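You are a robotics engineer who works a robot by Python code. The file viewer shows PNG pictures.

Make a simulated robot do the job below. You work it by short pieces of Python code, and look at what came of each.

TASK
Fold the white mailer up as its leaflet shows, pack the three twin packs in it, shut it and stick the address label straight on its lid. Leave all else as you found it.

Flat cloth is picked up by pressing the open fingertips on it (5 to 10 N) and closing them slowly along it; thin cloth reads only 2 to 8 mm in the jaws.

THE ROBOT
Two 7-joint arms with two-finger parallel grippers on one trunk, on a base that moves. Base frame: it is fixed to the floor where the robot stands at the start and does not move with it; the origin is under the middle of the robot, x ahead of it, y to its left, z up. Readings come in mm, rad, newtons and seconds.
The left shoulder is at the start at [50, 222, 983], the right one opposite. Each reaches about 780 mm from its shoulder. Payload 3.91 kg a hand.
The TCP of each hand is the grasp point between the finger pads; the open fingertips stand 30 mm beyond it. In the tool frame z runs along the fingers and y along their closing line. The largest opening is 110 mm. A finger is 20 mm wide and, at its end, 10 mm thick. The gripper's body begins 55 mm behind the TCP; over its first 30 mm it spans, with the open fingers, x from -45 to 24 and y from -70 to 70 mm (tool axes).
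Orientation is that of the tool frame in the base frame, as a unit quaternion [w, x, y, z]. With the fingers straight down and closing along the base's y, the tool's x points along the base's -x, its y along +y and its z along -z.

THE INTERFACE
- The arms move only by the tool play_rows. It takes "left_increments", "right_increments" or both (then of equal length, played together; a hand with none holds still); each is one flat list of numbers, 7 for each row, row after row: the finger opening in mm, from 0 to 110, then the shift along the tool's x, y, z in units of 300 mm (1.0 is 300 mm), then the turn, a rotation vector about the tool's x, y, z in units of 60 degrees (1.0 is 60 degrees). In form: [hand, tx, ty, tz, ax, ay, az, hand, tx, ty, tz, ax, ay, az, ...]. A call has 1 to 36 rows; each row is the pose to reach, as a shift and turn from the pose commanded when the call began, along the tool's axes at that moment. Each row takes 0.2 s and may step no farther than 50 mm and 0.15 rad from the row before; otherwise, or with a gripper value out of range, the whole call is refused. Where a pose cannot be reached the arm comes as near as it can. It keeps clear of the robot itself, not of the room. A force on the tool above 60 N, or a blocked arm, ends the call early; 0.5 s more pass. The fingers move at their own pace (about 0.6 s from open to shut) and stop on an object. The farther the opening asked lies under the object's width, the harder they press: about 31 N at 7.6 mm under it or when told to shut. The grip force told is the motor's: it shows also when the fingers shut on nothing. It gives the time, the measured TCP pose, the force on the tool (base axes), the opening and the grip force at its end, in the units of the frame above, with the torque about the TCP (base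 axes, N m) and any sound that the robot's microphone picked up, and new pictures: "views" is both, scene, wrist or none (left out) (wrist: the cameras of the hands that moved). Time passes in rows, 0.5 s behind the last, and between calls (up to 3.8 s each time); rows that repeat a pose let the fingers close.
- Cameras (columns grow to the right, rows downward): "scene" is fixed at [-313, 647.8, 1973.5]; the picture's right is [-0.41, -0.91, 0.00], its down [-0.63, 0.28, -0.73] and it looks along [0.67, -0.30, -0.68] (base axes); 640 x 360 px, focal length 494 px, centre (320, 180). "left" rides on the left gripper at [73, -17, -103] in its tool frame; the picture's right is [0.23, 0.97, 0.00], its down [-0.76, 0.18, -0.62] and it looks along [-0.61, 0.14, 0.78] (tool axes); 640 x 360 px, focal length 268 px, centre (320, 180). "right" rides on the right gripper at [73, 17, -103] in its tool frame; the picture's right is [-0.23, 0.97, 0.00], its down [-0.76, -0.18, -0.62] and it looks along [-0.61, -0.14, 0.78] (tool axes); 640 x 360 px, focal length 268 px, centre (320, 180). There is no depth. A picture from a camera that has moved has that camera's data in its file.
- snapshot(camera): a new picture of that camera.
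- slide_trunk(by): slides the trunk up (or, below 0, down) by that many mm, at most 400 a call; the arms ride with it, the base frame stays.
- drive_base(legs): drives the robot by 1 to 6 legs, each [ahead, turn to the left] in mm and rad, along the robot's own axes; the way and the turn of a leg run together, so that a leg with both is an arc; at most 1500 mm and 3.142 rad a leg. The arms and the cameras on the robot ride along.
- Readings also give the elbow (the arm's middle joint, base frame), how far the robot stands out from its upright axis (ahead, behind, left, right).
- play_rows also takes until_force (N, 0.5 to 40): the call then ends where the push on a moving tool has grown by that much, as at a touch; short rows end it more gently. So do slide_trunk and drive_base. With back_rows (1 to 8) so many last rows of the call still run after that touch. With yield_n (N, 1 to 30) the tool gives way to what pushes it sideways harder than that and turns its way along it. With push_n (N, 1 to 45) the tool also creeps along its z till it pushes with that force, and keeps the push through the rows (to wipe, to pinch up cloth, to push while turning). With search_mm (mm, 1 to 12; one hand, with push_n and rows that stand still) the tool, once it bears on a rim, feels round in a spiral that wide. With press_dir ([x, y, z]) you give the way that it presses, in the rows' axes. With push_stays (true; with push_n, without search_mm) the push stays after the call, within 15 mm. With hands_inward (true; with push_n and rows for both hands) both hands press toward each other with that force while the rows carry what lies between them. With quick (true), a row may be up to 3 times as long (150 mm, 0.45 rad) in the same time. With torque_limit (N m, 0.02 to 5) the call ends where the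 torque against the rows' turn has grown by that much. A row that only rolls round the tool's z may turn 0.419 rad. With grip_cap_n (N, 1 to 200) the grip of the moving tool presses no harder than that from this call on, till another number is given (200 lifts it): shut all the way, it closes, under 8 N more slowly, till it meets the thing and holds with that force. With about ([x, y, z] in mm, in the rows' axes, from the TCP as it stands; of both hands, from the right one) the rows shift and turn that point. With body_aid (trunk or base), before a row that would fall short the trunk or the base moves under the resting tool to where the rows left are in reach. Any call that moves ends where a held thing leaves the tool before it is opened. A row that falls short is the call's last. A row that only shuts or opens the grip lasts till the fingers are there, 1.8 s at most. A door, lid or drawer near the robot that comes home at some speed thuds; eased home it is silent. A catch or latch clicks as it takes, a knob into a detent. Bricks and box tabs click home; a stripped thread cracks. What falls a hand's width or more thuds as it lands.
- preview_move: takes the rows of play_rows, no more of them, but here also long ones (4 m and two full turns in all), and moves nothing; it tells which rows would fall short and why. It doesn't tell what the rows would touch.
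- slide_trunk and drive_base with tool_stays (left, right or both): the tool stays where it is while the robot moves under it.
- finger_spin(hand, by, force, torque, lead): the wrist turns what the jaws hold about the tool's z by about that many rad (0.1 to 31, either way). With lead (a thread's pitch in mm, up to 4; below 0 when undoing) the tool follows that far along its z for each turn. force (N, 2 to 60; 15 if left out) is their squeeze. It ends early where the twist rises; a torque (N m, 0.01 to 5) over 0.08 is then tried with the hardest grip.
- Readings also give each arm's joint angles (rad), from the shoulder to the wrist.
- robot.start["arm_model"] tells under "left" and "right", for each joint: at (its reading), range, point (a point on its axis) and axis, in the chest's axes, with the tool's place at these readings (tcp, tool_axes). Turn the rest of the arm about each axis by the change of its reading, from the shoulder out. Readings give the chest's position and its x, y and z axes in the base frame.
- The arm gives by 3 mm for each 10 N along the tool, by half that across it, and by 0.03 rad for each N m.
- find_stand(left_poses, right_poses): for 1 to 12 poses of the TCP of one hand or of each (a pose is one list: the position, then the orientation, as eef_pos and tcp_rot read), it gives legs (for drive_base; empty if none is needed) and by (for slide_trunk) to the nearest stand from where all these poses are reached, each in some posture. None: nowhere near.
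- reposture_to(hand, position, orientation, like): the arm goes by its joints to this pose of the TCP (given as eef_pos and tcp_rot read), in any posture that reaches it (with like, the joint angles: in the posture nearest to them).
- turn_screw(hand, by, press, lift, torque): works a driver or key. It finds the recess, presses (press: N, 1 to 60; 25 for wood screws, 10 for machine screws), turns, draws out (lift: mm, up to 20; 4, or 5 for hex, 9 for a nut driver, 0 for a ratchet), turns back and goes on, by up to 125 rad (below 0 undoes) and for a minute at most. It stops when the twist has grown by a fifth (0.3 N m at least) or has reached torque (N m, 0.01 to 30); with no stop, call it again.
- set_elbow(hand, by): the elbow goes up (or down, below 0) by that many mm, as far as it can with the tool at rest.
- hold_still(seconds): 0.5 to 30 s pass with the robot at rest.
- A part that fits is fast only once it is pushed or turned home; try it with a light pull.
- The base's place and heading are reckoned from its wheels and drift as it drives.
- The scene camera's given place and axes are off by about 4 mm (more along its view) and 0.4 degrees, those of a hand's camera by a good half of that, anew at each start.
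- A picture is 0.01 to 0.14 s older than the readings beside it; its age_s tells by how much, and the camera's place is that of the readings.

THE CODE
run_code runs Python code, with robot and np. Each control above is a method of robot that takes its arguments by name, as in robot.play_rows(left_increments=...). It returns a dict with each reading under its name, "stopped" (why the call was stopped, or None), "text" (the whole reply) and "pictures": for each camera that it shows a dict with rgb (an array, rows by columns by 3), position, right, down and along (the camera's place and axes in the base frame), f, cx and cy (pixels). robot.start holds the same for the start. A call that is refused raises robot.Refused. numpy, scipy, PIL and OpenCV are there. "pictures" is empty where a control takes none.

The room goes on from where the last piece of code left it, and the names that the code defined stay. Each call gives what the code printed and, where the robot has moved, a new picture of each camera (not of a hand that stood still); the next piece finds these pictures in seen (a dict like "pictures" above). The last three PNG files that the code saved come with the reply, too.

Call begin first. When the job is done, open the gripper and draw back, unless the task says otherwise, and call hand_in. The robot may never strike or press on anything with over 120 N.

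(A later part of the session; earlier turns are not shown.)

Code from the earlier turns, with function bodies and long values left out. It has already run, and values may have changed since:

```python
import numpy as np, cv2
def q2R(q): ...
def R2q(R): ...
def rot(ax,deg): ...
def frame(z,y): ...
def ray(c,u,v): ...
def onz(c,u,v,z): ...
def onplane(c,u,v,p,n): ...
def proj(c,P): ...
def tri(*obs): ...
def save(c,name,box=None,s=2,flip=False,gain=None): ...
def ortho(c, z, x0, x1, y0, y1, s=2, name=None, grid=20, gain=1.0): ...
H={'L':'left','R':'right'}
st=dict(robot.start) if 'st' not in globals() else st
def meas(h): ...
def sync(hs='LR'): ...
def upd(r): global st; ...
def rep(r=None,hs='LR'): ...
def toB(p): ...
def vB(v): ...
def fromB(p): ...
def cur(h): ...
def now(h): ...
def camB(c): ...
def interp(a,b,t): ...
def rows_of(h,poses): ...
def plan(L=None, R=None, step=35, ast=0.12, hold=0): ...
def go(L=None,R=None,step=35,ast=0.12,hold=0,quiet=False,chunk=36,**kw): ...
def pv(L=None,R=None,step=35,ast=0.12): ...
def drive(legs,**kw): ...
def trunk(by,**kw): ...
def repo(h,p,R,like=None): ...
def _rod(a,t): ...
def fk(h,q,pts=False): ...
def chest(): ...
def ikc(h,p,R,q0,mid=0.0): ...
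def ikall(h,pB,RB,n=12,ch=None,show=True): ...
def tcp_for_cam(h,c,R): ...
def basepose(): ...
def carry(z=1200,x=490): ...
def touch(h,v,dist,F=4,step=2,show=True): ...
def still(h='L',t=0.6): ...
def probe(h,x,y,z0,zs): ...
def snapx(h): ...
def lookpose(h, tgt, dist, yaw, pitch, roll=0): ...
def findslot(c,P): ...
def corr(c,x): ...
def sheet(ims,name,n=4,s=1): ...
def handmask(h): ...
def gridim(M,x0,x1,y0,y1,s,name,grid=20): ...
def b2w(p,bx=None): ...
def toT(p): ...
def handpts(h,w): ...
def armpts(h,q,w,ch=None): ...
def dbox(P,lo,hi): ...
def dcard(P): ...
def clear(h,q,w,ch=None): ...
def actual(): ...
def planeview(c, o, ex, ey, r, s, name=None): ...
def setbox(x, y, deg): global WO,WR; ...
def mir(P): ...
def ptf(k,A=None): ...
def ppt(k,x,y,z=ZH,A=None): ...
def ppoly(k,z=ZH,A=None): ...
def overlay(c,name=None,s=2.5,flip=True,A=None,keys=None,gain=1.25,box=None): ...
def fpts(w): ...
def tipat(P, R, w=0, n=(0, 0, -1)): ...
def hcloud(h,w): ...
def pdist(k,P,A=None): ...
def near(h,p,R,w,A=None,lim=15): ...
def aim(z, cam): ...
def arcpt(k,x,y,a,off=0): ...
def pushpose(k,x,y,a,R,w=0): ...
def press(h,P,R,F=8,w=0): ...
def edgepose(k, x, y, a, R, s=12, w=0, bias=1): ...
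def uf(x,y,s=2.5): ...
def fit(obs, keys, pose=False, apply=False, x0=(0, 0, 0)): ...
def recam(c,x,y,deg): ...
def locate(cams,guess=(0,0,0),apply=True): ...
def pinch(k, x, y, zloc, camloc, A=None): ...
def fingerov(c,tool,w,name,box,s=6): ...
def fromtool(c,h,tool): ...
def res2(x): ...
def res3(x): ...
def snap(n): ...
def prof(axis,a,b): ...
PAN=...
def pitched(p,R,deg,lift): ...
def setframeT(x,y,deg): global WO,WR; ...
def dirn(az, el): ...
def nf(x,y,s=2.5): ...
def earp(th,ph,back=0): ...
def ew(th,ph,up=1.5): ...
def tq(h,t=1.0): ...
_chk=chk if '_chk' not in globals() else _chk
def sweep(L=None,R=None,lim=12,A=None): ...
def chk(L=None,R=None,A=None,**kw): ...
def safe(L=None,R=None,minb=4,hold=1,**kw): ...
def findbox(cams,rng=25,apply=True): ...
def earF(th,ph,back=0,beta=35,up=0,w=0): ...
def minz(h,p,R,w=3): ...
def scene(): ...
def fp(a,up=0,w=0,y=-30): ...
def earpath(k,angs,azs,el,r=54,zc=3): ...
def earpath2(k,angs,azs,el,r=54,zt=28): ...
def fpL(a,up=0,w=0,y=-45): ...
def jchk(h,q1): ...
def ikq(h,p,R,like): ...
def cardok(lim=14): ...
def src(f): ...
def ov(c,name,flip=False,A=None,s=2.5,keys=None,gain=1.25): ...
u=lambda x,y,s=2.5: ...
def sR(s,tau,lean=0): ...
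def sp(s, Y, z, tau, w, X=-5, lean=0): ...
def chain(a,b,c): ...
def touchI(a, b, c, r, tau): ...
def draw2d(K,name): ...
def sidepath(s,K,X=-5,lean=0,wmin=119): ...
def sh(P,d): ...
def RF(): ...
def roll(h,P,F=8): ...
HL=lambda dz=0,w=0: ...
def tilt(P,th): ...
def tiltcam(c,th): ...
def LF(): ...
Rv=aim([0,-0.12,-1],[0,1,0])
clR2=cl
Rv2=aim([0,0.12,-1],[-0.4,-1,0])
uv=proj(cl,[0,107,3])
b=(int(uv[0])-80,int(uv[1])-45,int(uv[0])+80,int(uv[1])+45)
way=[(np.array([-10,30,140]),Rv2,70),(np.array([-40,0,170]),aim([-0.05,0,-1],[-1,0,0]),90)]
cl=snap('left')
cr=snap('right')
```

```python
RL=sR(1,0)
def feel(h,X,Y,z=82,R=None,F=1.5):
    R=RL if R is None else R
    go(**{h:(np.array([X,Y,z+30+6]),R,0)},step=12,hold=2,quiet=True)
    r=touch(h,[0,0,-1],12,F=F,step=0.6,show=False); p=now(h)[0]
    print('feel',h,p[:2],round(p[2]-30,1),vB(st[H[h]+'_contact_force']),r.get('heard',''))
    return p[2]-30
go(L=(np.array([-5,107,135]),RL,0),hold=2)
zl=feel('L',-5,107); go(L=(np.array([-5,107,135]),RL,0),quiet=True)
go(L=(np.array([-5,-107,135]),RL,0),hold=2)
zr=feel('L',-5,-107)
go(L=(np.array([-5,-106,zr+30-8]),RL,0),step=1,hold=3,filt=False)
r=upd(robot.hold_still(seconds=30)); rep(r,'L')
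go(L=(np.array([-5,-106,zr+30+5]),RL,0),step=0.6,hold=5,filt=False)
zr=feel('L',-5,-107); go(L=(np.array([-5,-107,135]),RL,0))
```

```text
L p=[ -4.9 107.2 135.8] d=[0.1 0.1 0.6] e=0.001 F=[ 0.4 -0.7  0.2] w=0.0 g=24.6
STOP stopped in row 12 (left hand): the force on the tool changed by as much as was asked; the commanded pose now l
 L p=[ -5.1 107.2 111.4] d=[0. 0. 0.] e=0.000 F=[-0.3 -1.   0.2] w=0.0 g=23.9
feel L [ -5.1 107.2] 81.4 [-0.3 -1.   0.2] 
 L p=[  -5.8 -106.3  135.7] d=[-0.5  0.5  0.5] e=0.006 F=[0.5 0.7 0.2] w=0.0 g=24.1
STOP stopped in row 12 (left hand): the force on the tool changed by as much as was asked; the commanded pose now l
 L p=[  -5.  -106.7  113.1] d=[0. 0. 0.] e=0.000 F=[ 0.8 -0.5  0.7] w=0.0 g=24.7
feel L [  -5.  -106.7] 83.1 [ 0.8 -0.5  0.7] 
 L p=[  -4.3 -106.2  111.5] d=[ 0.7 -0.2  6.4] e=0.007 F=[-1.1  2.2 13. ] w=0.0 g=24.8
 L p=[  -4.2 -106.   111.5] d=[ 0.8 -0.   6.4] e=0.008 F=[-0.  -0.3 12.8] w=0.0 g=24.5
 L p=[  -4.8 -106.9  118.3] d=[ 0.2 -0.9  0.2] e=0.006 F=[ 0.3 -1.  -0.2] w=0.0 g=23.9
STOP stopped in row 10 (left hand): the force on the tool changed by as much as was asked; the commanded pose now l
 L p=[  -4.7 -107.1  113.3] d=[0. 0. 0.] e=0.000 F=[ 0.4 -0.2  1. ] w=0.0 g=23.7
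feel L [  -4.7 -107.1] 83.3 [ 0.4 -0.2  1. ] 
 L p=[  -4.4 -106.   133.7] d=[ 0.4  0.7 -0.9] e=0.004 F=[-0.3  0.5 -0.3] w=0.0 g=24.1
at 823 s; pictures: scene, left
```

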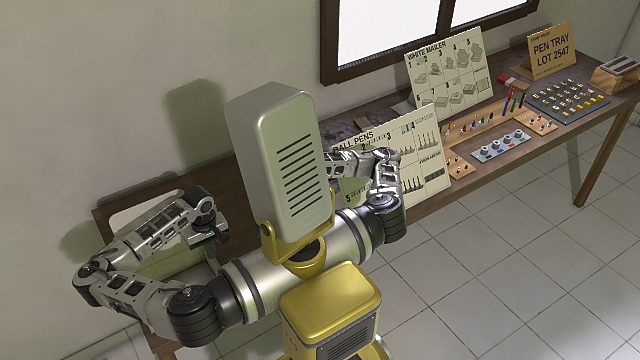

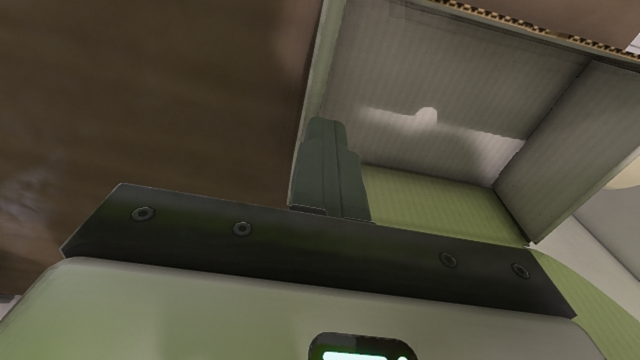

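```python
go(L=(np.array([-5,106,135]),RL,0),hold=2)
zl=feel('L',-5,106)
for d in (2,4,6,8):
    r=go(L=(np.array([-5,106,zl+30-d]),RL,0),step=1,hold=3,filt=False)
go(L=(np.array([-5,106,zl+30+5]),RL,0),step=1,hold=3,filt=False)
zl=feel('L',-5,106); go(L=(np.array([-5,106,135]),RL,0))
# floor height near both walls, for the level of the frame
for y in (80,-80):
    go(L=(np.array([-5,y,135]),RL,0),quiet=True); feel('L',-5,y,z=4); go(L=(np.array([-5,y,135]),RL,0),quiet=True)
```

```text
L p=[ -5.  106.  135.1] d=[-0.   0.   0.1] e=0.005 F=[0.3 0.2 0. ] w=0.0 g=24.6
STOP stopped in row 12 (left hand): the force on the tool changed by as much as was asked; the commanded pose now l
 L p=[ -5.  105.  112.8] d=[0. 0. 0.] e=0.000 F=[-0.9  0.8  0.5] w=0.0 g=24.8
feel L [ -5. 105.] 82.8 [-0.9  0.8  0.5] 
 L p=[ -3.6 107.  110.8] d=[1.4 1.  0. ] e=0.006 F=[ 1.7 -0.5  2.4] w=0.0 g=24.3
 L p=[ -3.7 107.  110.5] d=[1.3 1.  1.7] e=0.005 F=[-0.7 -0.3  6.5] w=0.0 g=24.6
 L p=[ -3.7 107.  110.4] d=[1.3 1.  3.6] e=0.007 F=[ 1.1 -1.1 11.3] w=0.0 g=23.9
 L p=[ -3.9 106.8 110.5] d=[1.1 0.8 5.7] e=0.005 F=[-1.1  0.5 13.8] w=0.0 g=24.0
 L p=[ -4.5 107.  118.6] d=[0.5 1.  0.8] e=0.006 F=[-0.4  0.5 -0.2] w=0.0 g=24.8
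STOP stopped in row 13 (left hand): the force on the tool changed by as much as was asked; the commanded pose now l
 L p=[ -4.4 107.1 110.3] d=[0. 0. 0.] e=0.000 F=[0.1 0.6 0.3] w=0.0 g=24.4
feel L [ -4.4 107.1] 80.3 [0.1 0.6 0.3] 
 L p=[ -6.1 105.3 136.2] d=[-0.7 -0.5  0.8] e=0.002 F=[-0.1 -0.5  0. ] w=0.0 g=23.9
STOP stopped in row 15 (left hand): the force on the tool changed by as much as was asked; the commanded pose now l
 L p=[-3.7 80.1 32.6] d=[0. 0. 0.] e=0.000 F=[ 0.5 -1.   0.3] w=0.0 g=24.4
feel L [-3.7 80.1] 2.6 [ 0.5 -1.   0.3] 
STOP stopped in row 16 (left hand): the force on the tool changed by as much as was asked; the commanded pose now l
 L p=[ -5.7 -81.1  33.2] d=[0. 0. 0.] e=0.000 F=[ 0.8 -0.5 -0.2] w=0.0 g=23.7
feel L [ -5.7 -81.1] 3.2 [ 0.8 -0.5 -0.2]
at 857 s; pictures: scene, left
```

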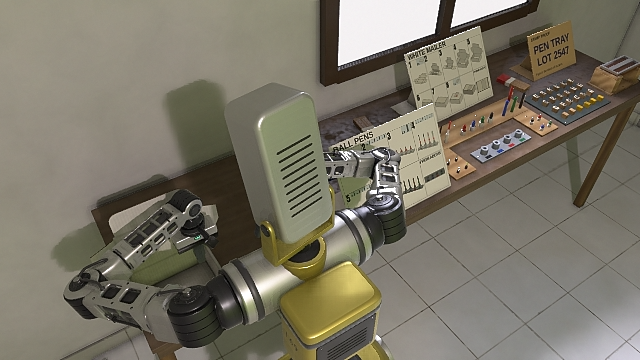

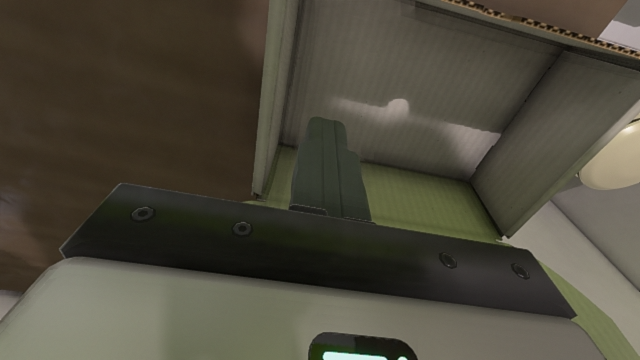

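```python
go(L=(np.array([-5,-111,135]),RL,34),hold=2)
go(L=(np.array([-5,-111,56]),RL,34),step=12,hold=1)
r=go(L=(np.array([-5,-112.5,56]),RL,0),hold=8,filt=False,grip_cap_n=11)
for d in (3,6,9,12,15):
    r=go(L=(np.array([-5,-112.5,56-d]),RL,0),step=1,hold=2,filt=False)
    if vB(st['left_contact_force'])[2]>30: break
c1=snap('left')
p,_=now('L')
r=go(L=(np.array([-5,-112.5,p[2]-3]),RL,34),hold=5,filt=False)
c2=snap('left')
save(c1,'a.png',box=(260,0,440,130),s=6,flip=True,gain=1.6); save(c2,'b.png',box=(260,0,440,130),s=6,flip=True,gain=1.6)
```

```text
L p=[  -5.3 -109.8  137.5] d=[-0.2  0.8  1.8] e=0.006 F=[-0.1 -0.9  0. ] w=34.1 g=0.0
 L p=[  -4.3 -110.2   55. ] d=[ 0.5  0.6 -0.7] e=0.006 F=[ 0.2  0.5 -0.2] w=34.1 g=0.0
 L p=[  -5.1 -114.2   55.1] d=[-0.1 -1.7 -0.9] e=0.004 F=[0.2 0.3 1. ] w=9.2 g=13.1
 L p=[  -5.  -114.1   55.1] d=[-0.  -1.6  2.1] e=0.005 F=[-0.9  0.3  4.4] w=9.1 g=13.4
 L p=[  -5.  -114.1   55. ] d=[-0.  -1.6  5. ] e=0.005 F=[-0.4  0.4 11.1] w=9.1 g=12.8
 L p=[  -5.7 -112.6   53.5] d=[-0.7 -0.1  6.5] e=0.004 F=[-1.7  0.4 14.6] w=9.4 g=13.8
   heard click, click, click, click
 L p=[  -4.8 -112.2   50.9] d=[0.2 0.3 6.9] e=0.005 F=[-2.   1.7 15.6] w=9.5 g=14.0
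 L p=[  -4.7 -113.1   48. ] d=[ 0.3 -0.6  7. ] e=0.006 F=[-2.2  2.4 16.2] w=9.5 g=13.7
 L p=[  -5.2 -113.7   44.1] d=[-0.2 -1.2 -0.9] e=0.005 F=[-0.7  0.1  0.1] w=34.4 g=0.1
at 869 s; pictures: scene, left, a.png, b.png
```

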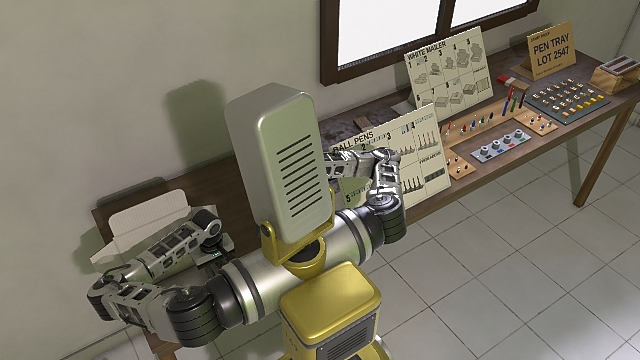

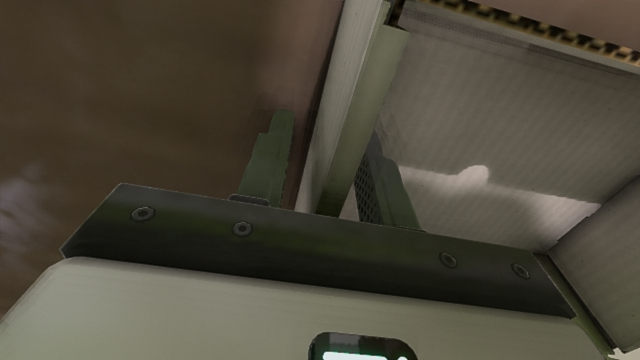

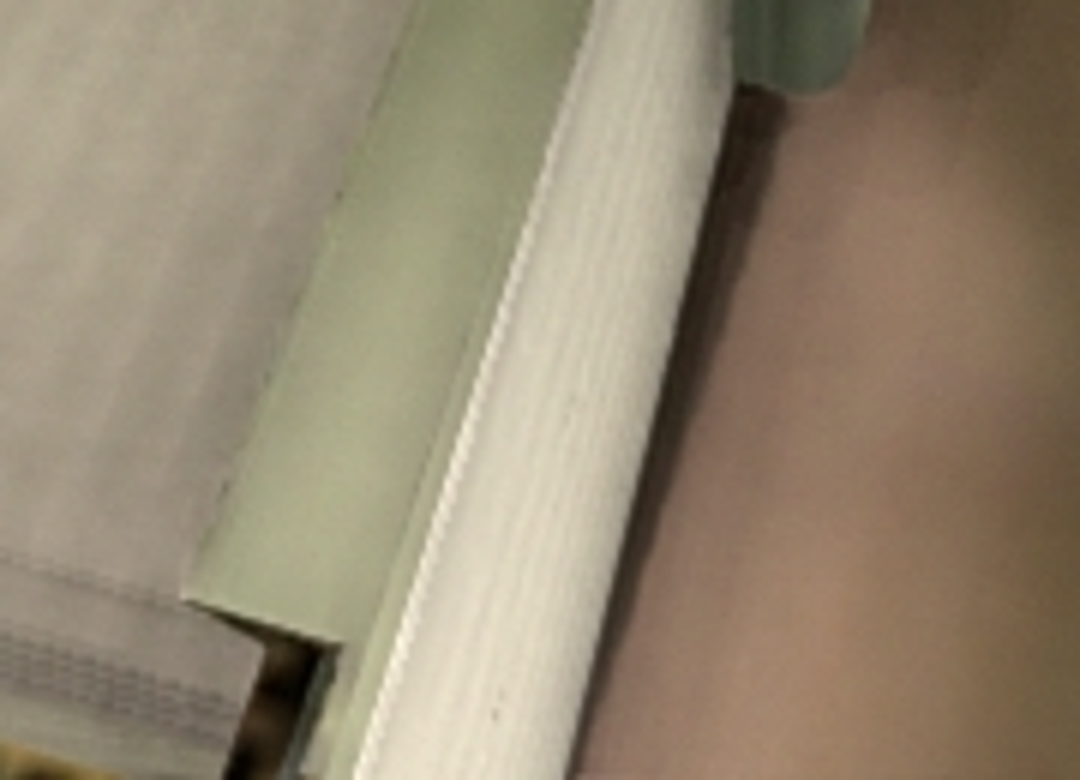

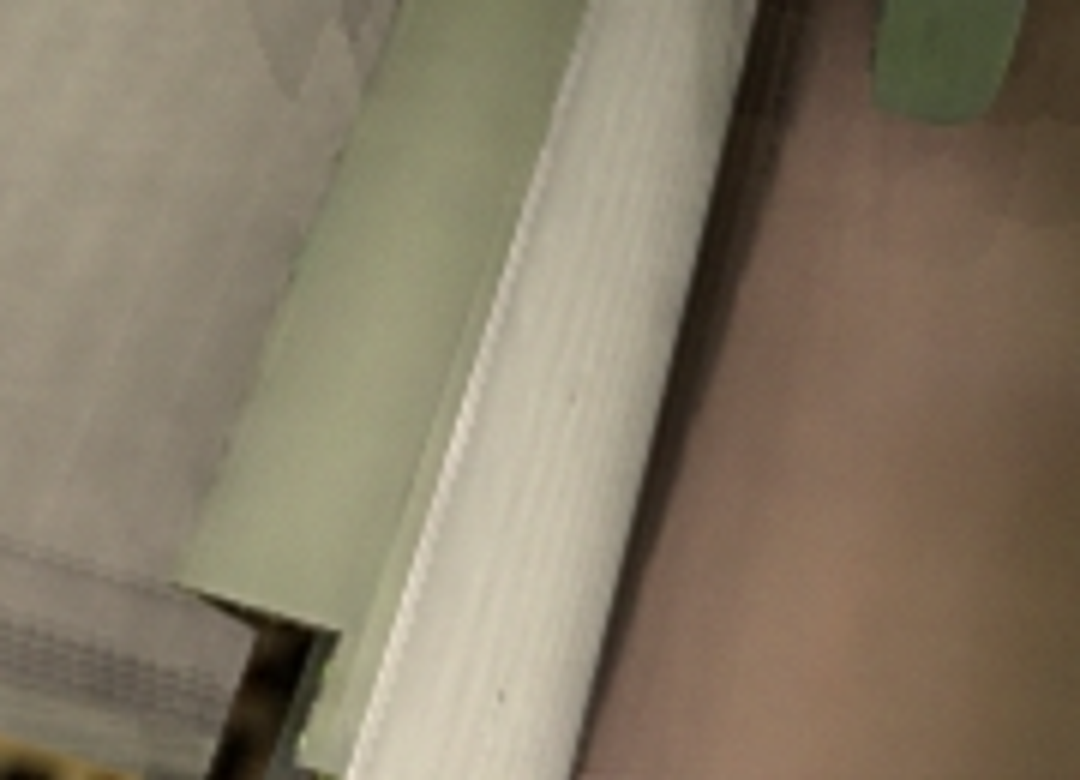

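```python
go(L=(np.array([-5,-112.5,135]),RL,34),hold=1,grip_cap_n=200)
go(L=(np.array([-5,-107,135]),RL,0),hold=3)
zr=feel('L',-5,-107.5,F=2)
for d in (1,3,5,7):
    r=go(L=(np.array([-5,-107.5,zr+30-d]),RL,0),step=1,hold=3,filt=False)
go(L=(np.array([-5,-107,135]),RL,0))
way=[(np.array([-30,-50,140]),aim([0,0,-1],[-1,1,0]),70),(np.array([-15,-30,125]),Rv,80),(np.array([-4,-42,70]),Rv,80)]
r=safe(L=way)
cl=snap('left'); save(cl,'a.png',box=(240,140,400,200),s=8,flip=True,gain=1.8); save(clR2,'b.png',box=(240,140,400,200),s=8,flip=True,gain=1.8)
```

```text
L p=[  -7.5 -112.   133.5] d=[-1.7  0.3 -1. ] e=0.005 F=[ 1.2  0.7 -0.6] w=34.4 g=0.0
 L p=[  -4.9 -106.7  133.2] d=[ 0.1  0.2 -1.3] e=0.005 F=[-0.6  0.1 -0.8] w=0.0 g=22.5
STOP stopped in row 13 (left hand): the force on the tool changed by as much as was asked; the commanded pose now l
 L p=[  -4.2 -107.8  111.2] d=[0. 0. 0.] e=0.000 F=[ 0.4  0.5 -0.8] w=0.0 g=21.5
feel L [  -4.2 -107.8] 81.2 [ 0.4  0.5 -0.8] 
 L p=[  -4.2 -107.9  111.1] d=[ 0.8 -0.4  0.9] e=0.004 F=[-0.1  0.9  3. ] w=0.0 g=22.0
 L p=[  -4.3 -107.5  110.8] d=[ 0.7 -0.   2.6] e=0.007 F=[ 1.4 -0.3  6.6] w=0.0 g=22.3
 L p=[  -4.4 -107.1  111.8] d=[0.6 0.4 5.6] e=0.008 F=[-0.2 -0.5  9.1] w=0.0 g=21.6
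 L p=[  -4.5 -107.1  111.3] d=[0.5 0.4 7.1] e=0.007 F=[ 0.6 -0.5 12.7] w=0.0 g=21.4
 L p=[  -3.2 -107.6  136.7] d=[ 1.2 -0.4  1.2] e=0.004 F=[-1.1  0.1 -0.8] w=0.0 g=21.7
16 rows {'Lmg': (0.31, 0), 'LtableF': (39.0, 15), 'LR': (54.0, 2)}
  q L [1.26, 0.81, -1.61, 1.93, 1.32, -1.29, -0.43]
  box: {'L F:f': (10, 0.83)}
 L p=[ -5.7 -40.8  69.4] d=[-1.2  0.9 -0.4] e=0.003 F=[0.2 0.2 1.2] w=80.2 g=0.1
at 883 s; pictures: scene, left, a.png, b.png
```

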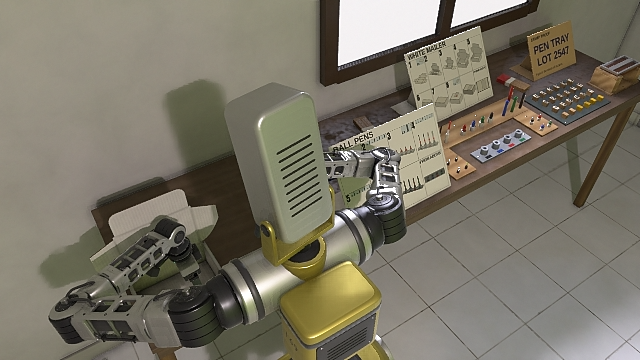

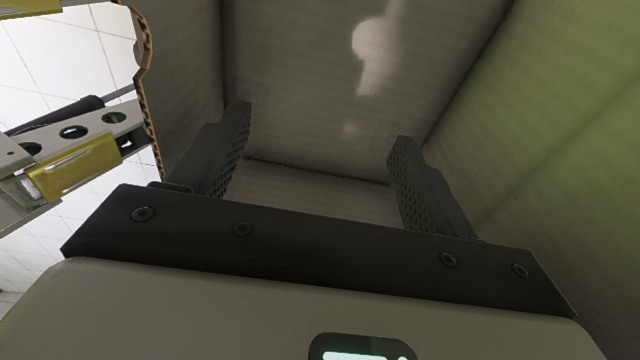

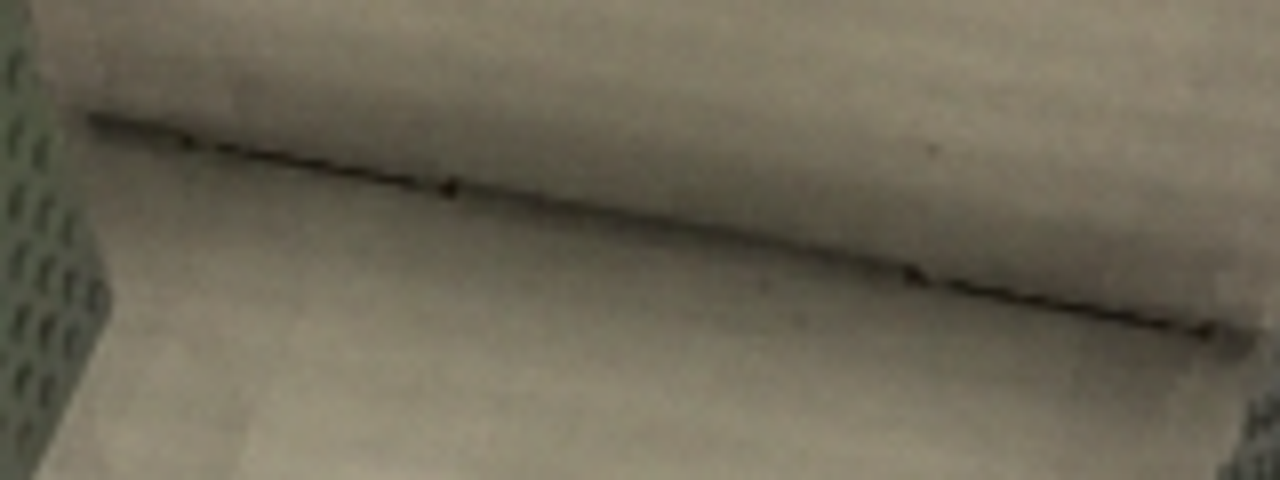

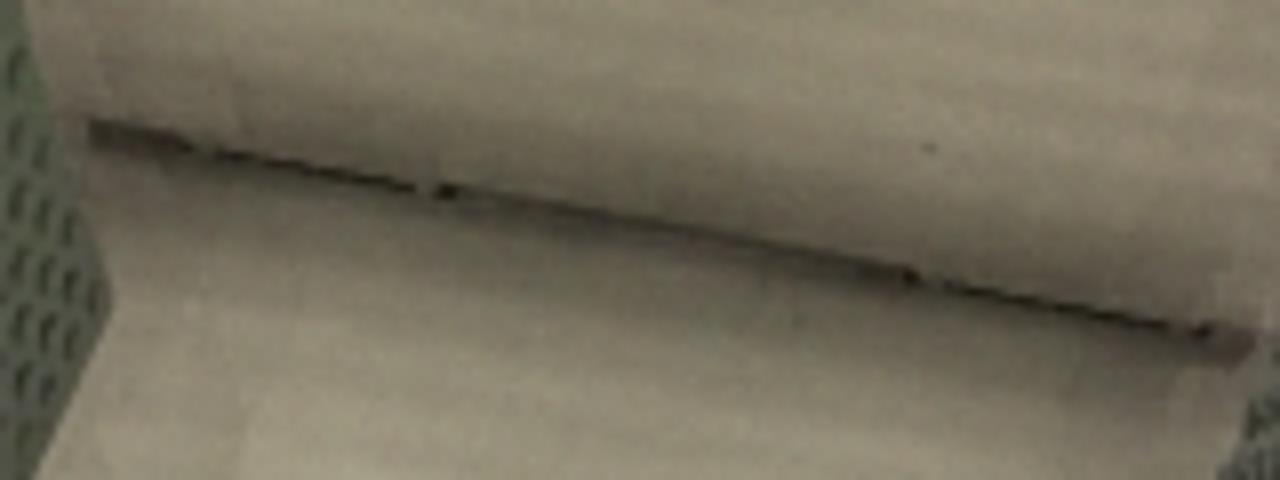

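```python
way=[(np.array([-15,-30,135]),Rv,60),(np.array([-40,50,145]),aim([0,0,-1],[-1,1,0]),40),(np.array([-5,112,135]),RL,34)]
r=safe(L=way)
go(L=(np.array([-5,111.5,60]),RL,34),step=12,hold=1)
r=go(L=(np.array([-5,112.5,60]),RL,0),hold=8,filt=False,grip_cap_n=11)
for d in (5,9,12,15):
    r=go(L=(np.array([-5,112.5,60-d]),RL,0),step=1,hold=2,filt=False)
p,_=now('L')
r=go(L=(np.array([-5,112.5,p[2]-1]),RL,30),hold=4,filt=False)
r=go(L=(np.array([-5,112.5,52]),RL,30),hold=2,filt=False,grip_cap_n=200)
r=go(L=(np.array([-5,112.5,52]),RL,0),hold=5,filt=False)
HL=lambda dz=0,w=0:(np.array([-5,112.5,52+dz]),RL,w)
go(L=tilt(HL(10),1.5),step=3,hold=2,filt=False); tq('L')
```

```text
16 rows {'Lmg': (0.34, 8)}
  q L [1.28, 1.2, -1.42, 1.98, 1.42, -1.5, 0.78]
  box: {}
 L p=[ -6.1 111.2 135.1] d=[-0.7 -0.5  0.1] e=0.003 F=[0.4 0.6 0.9] w=34.3 g=0.1
 L p=[ -3.6 112.4  58.5] d=[ 1.   0.6 -1. ] e=0.003 F=[ 0.6 -0.7  0.4] w=34.3 g=0.0
 L p=[ -5.7 112.6  60.3] d=[-0.7  0.1  0.3] e=0.007 F=[-0.6  0.5 -0.2] w=9.3 g=15.5
 L p=[ -5.7 112.5  60.3] d=[-0.7 -0.   5.3] e=0.006 F=[-1.9  0.4  8.9] w=9.4 g=14.5
 L p=[ -3.9 113.   58.1] d=[1.1 0.5 7.1] e=0.002 F=[-4.6  1.  16.3] w=9.4 g=14.6
 L p=[ -4.3 112.7  59.5] d=[ 0.7  0.2 11.5] e=0.008 F=[-2.9  2.1 20.7] w=9.6 g=15.8
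 L p=[ -3.5 112.5  54.2] d=[ 1.5 -0.   9.2] e=0.008 F=[-1.  -1.6 17.1] w=9.5 g=15.6
 L p=[ -5.2 114.   54.9] d=[-0.2  1.5  1.7] e=0.004 F=[-0.8  0.3 -0.3] w=30.3 g=0.0
 L p=[ -4.7 113.6  53.2] d=[0.3 1.1 1.2] e=0.004 F=[-0.   0.6  1. ] w=30.3 g=0.0
 L p=[ -4.7 113.6  53.2] d=[0.3 1.1 1.2] e=0.004 F=[ 0.1  0.2 -0.1] w=9.1 g=30.8
 L p=[ -4.9 113.4  62.5] d=[ 0.1 -0.7  0.4] e=0.002 F=[-0.1 -0.3 -1. ] w=9.1 g=30.8
t 901.8 F [ 0.1  0.2 -1.2] T [0.109, -0.017, -0.01]
at 902 s; pictures: scene, left
```

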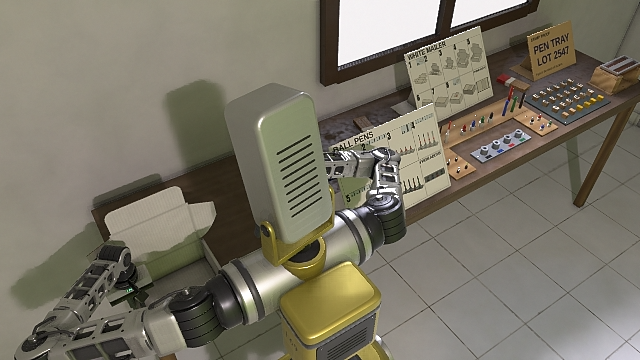

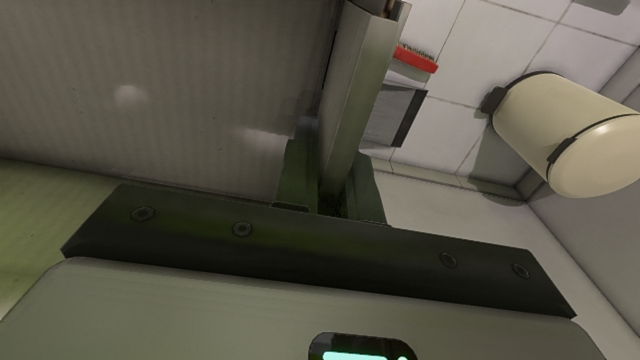

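```python
go(R=(np.array([-60,-330,260]),sR(-1,5),40),quiet=True); cardok()
setframeT(-45,105,0)
go(L=tilt(HL(10),1.5),step=12,hold=2,filt=False)
go(L=HL(0.5),step=3,hold=3,filt=False)
go(L=HL(0.5,34),hold=3,filt=False)
go(L=HL(90,34),step=20,hold=1)
go(L=(np.array([-70,200,200]),sR(1,10),60),hold=1)
actual()
cl=snap('left'); ov(cl,'a.png',flip=True,s=2)
cr=snap('right'); ov(cr,'b.png',flip=True,s=2)
```

```text
card 120
 L p=[ -5.4 113.1  62.7] d=[-0.4 -1.   0.6] e=0.002 F=[ 0.4 -1.2  0.2] w=9.2 g=31.0
 L p=[ -4.8 112.9  62.7] d=[ 0.2  0.4 10.2] e=0.004 F=[-3.9  2.1 21.7] w=9.2 g=30.7
 L p=[ -2.4 111.3  63.3] d=[ 2.6 -1.2 10.8] e=0.006 F=[ 0.4 -0.3  0. ] w=33.7 g=0.0
 L p=[ -6.2 112.6 142.4] d=[-0.8  0.1  0.3] e=0.004 F=[-0.2  0.  -1. ] w=33.7 g=0.1
 L p=[-70.8 199.6 198.9] d=[-0.5 -0.3 -0.8] e=0.002 F=[-0.2 -0.4 -0.1] w=59.6 g=0.2
L {} [1.138, 1.424, -1.101, 2.213, 1.672, -1.517, 0.771] elbow [-334.8  522.6  367.6]
R {} [1.429, 0.796, -1.162, 2.21, 1.686, -1.787, 1.415] elbow [-170.4 -412.8  362.8]
at 912 s; pictures: scene, right, left, a.png, b.png
```

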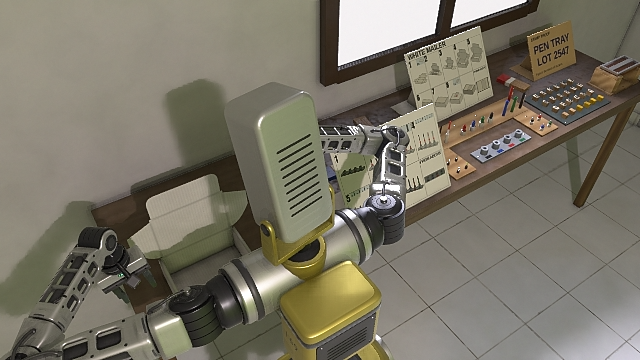

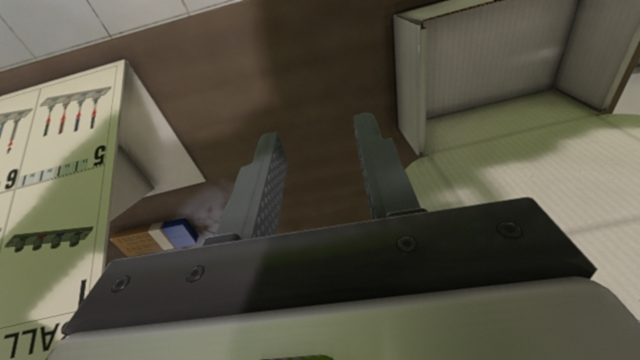

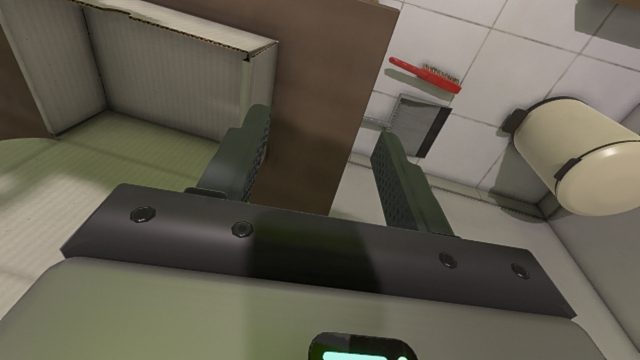

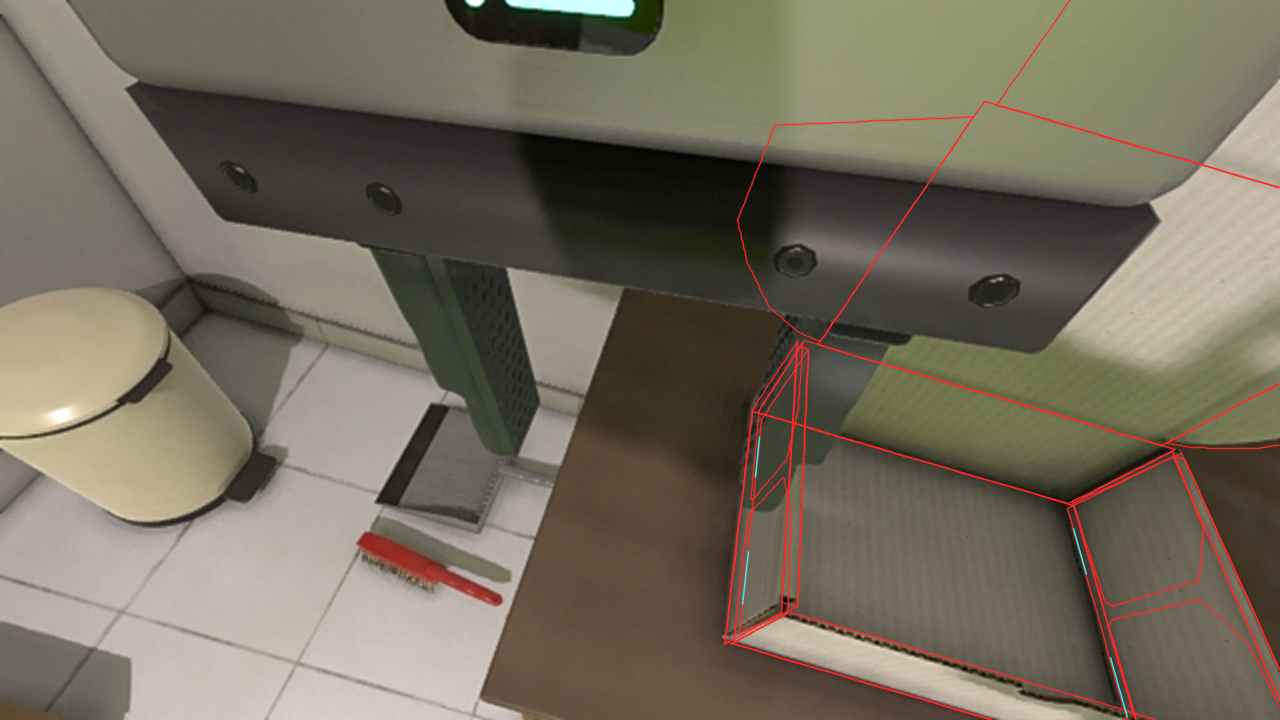

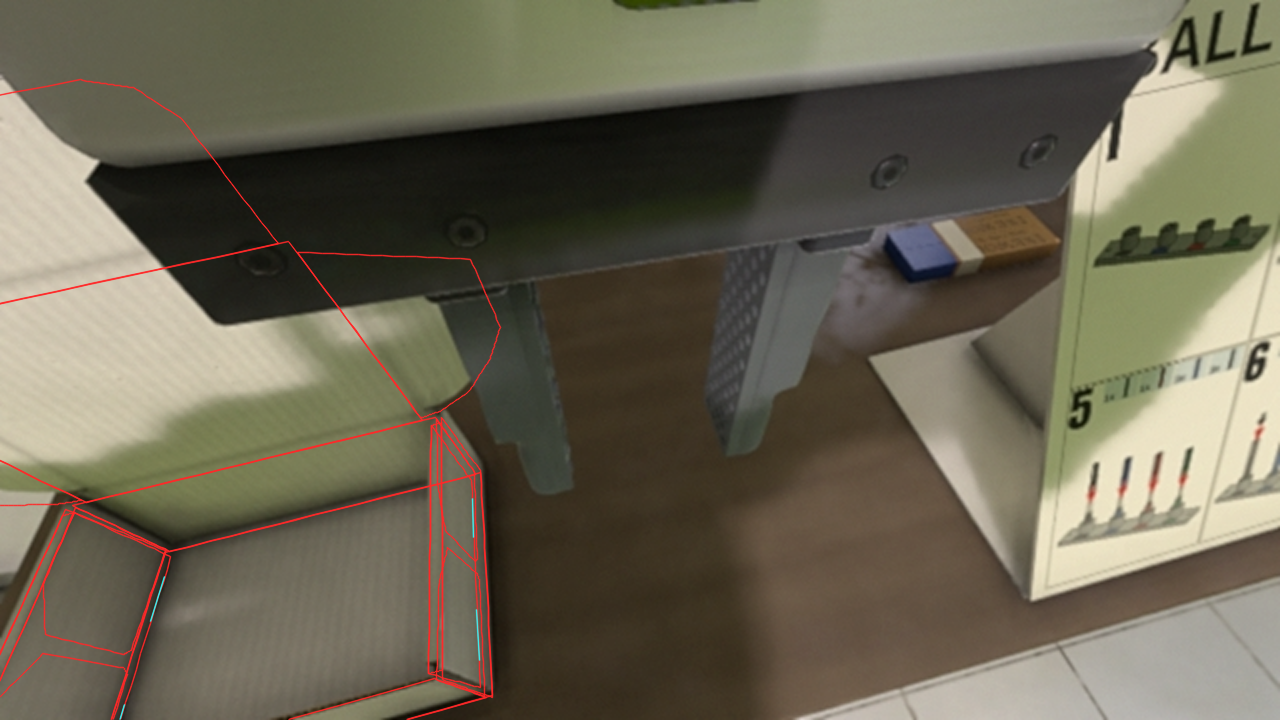

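```python
def camat(h,p,R):
    c=snap(H[h]); p0,R0=now(h); d=dict(c); M=R@R0.T; d['position']=p+M@(c['position']-p0)
    for k in ('right','down','along'): d[k]=M@c[k]
    return d
for P in ((-8,112.6,48.5),(-5,113.4,53),(-5,113.4,62.5)):
    c=camat('L',np.array(P),RL); print(P,proj(c,[[-71,109,80.6],[-71,115.7,80.6],[-54,107.5,3],[-24,107.5,3]]).round().tolist())
save(cl,'a.png',box=(0,0,320,160),s=4,flip=True,gain=1.4)
save(cr,'b.png',box=(370,0,640,170),s=4.5,flip=True,gain=1.2)
```

```text
(-8, 112.6, 48.5) [[373.0, 32.0], [399.0, 39.0], [334.0, 39.0], [320.0, 96.0]]
(-5, 113.4, 53) [[371.0, 14.0], [397.0, 21.0], [334.0, 30.0], [320.0, 88.0]]
(-5, 113.4, 62.5) [[366.0, 9.0], [389.0, 16.0], [333.0, 27.0], [320.0, 82.0]]
at 912 s; pictures: a.png, b.png
```

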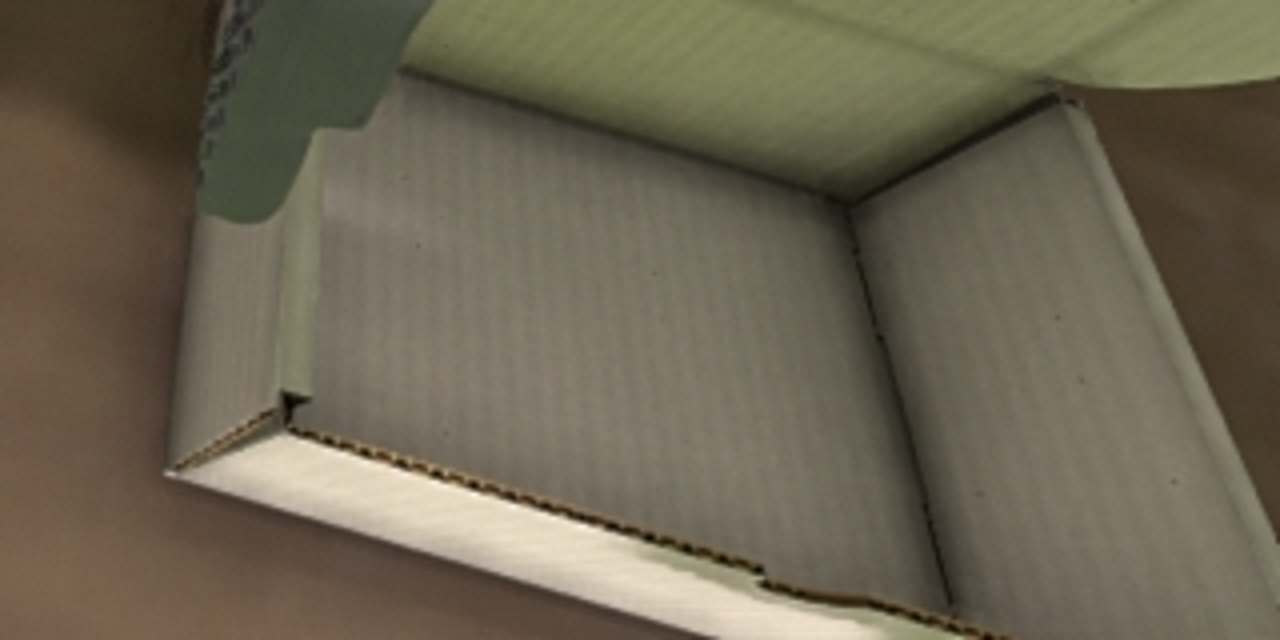

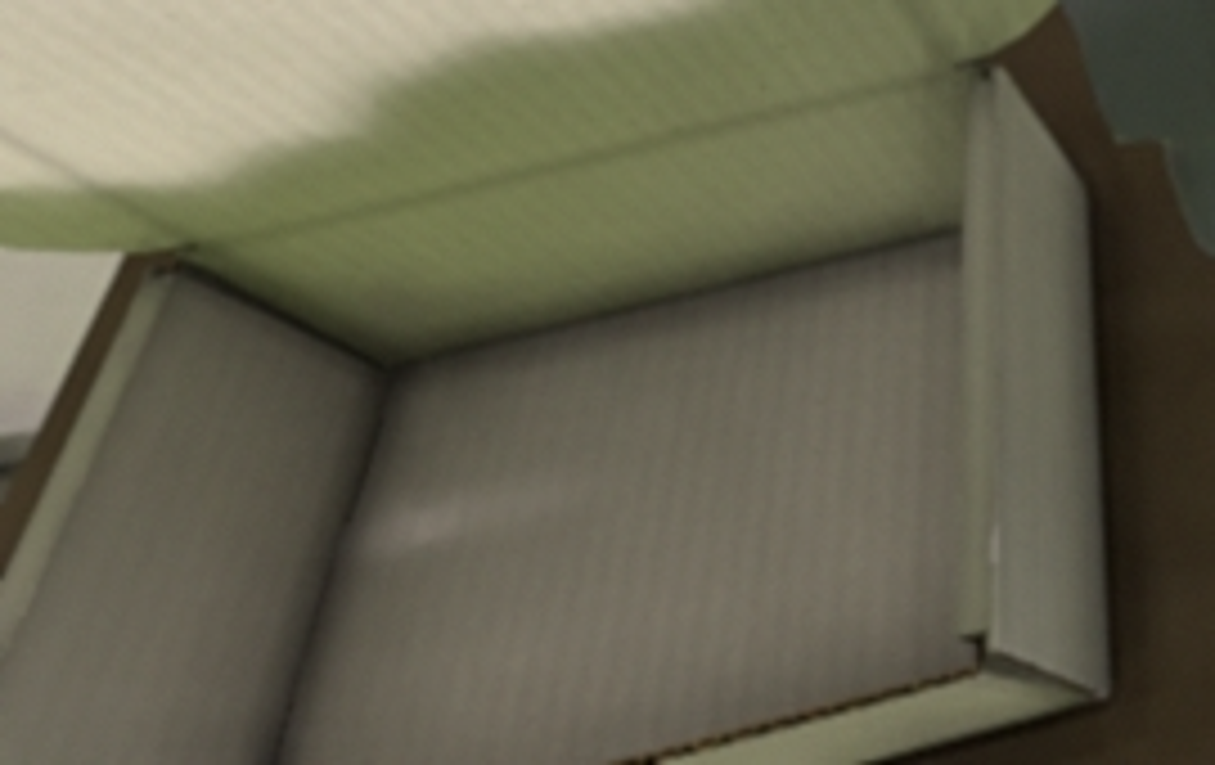

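```python
BOXT=(-45,105,0)
setframeT(0,0,0)
PAN0=PAN
Rlook=aim([0.3,-0.25,-1],[-1,0.8,0])
way=[(np.array([60,-230,300]),Rlook,100)]
m=_chk(R=way); pv(R=way)
go(R=way,hold=2); actual()
c1=snap('right'); save(c1,'a.png',s=2.5,flip=True)
```

```text
7 rows {'Rmg': (0.22, 0), 'Rcard': (57.0, 6)}
  q R [1.75, 0.77, -1.5, 1.72, 1.35, -1.76, 1.57]
7 rows: every row is in reach
 R p=[  58.1 -231.   298.9] d=[-1.3 -0.7 -0.8] e=0.003 F=[-0.9  0.5  1.2] w=100.1 g=0.0
L {} [1.129, 1.424, -1.11, 2.213, 1.66, -1.506, 0.771] elbow [-337.1  522.4  369.8]
R {'card': 57} [1.611, 0.766, -1.335, 1.73, 1.257, -1.845, 1.55] elbow [-165.4 -403.7  404.8]
at 914 s; pictures: scene, right, a.png
```

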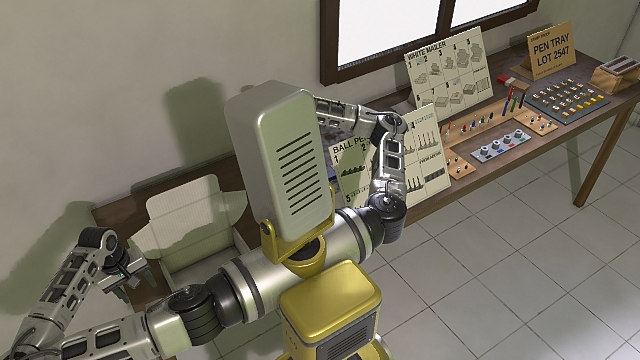

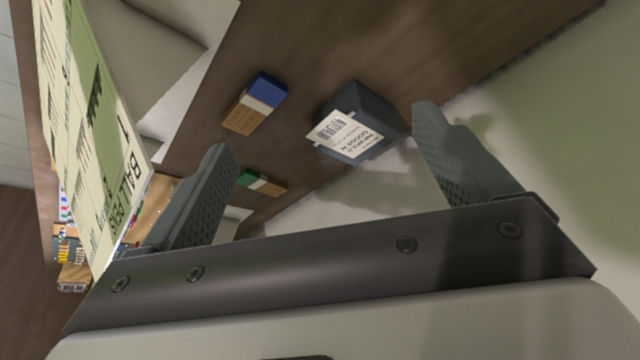

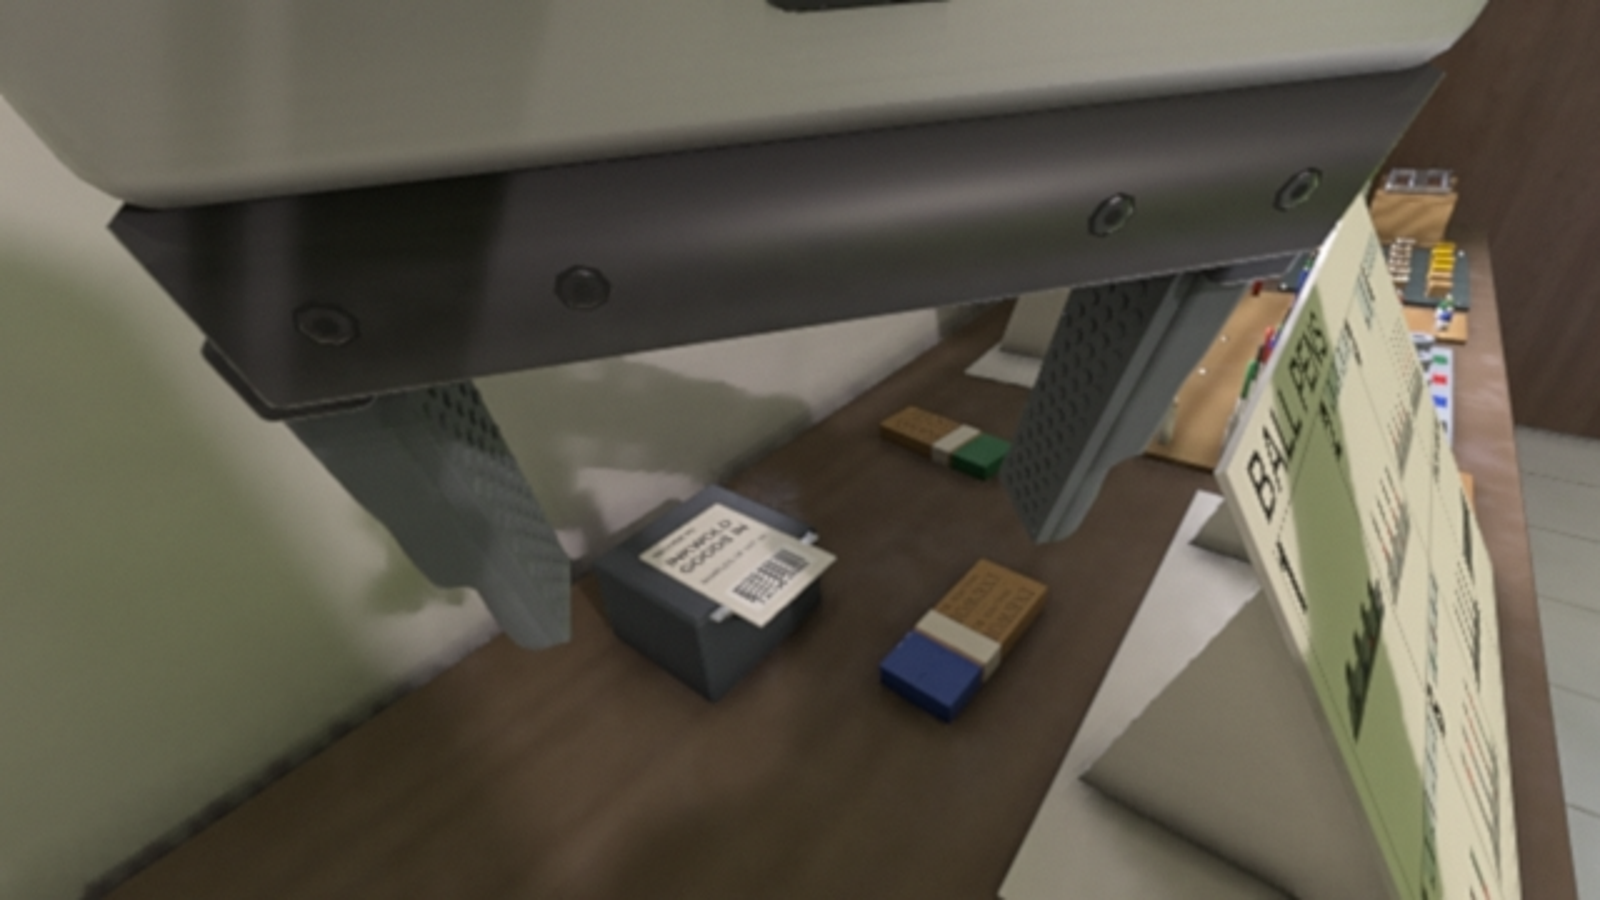

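```python
way=[(np.array([130,-240,220]),aim([0.25,-0.35,-1],[-0.7,1,0]),110)]
m=_chk(R=way); pv(R=way)
if m['Rcard'][0]>25:
    go(R=way,hold=2); actual()
c2=snap('right'); save(c2,'a.png',s=2.5,flip=True)
ortho(c2,22,30,400,-800,-280,s=2.2,name='b.png',gain=1.3)
```

```text
4 rows {'Rmg': (0.21, 0), 'Rcard': (59.0, 0)}
  q R [1.55, 0.6, -1.52, 1.35, 1.14, -1.66, 1.69]
4 rows: every row is in reach
 R p=[ 130.4 -239.   218.9] d=[ 0.3  0.7 -0.8] e=0.003 F=[0.9 0.3 0.3] w=110.1 g=0.2
L {} [1.129, 1.422, -1.11, 2.213, 1.66, -1.506, 0.771] elbow [-337.1  522.4  369.8]
R {'card': 77} [1.484, 0.585, -1.41, 1.349, 1.072, -1.707, 1.663] elbow [-136.3 -360.8  369.6]
at 915 s; pictures: scene, right, a.png, b.png
```

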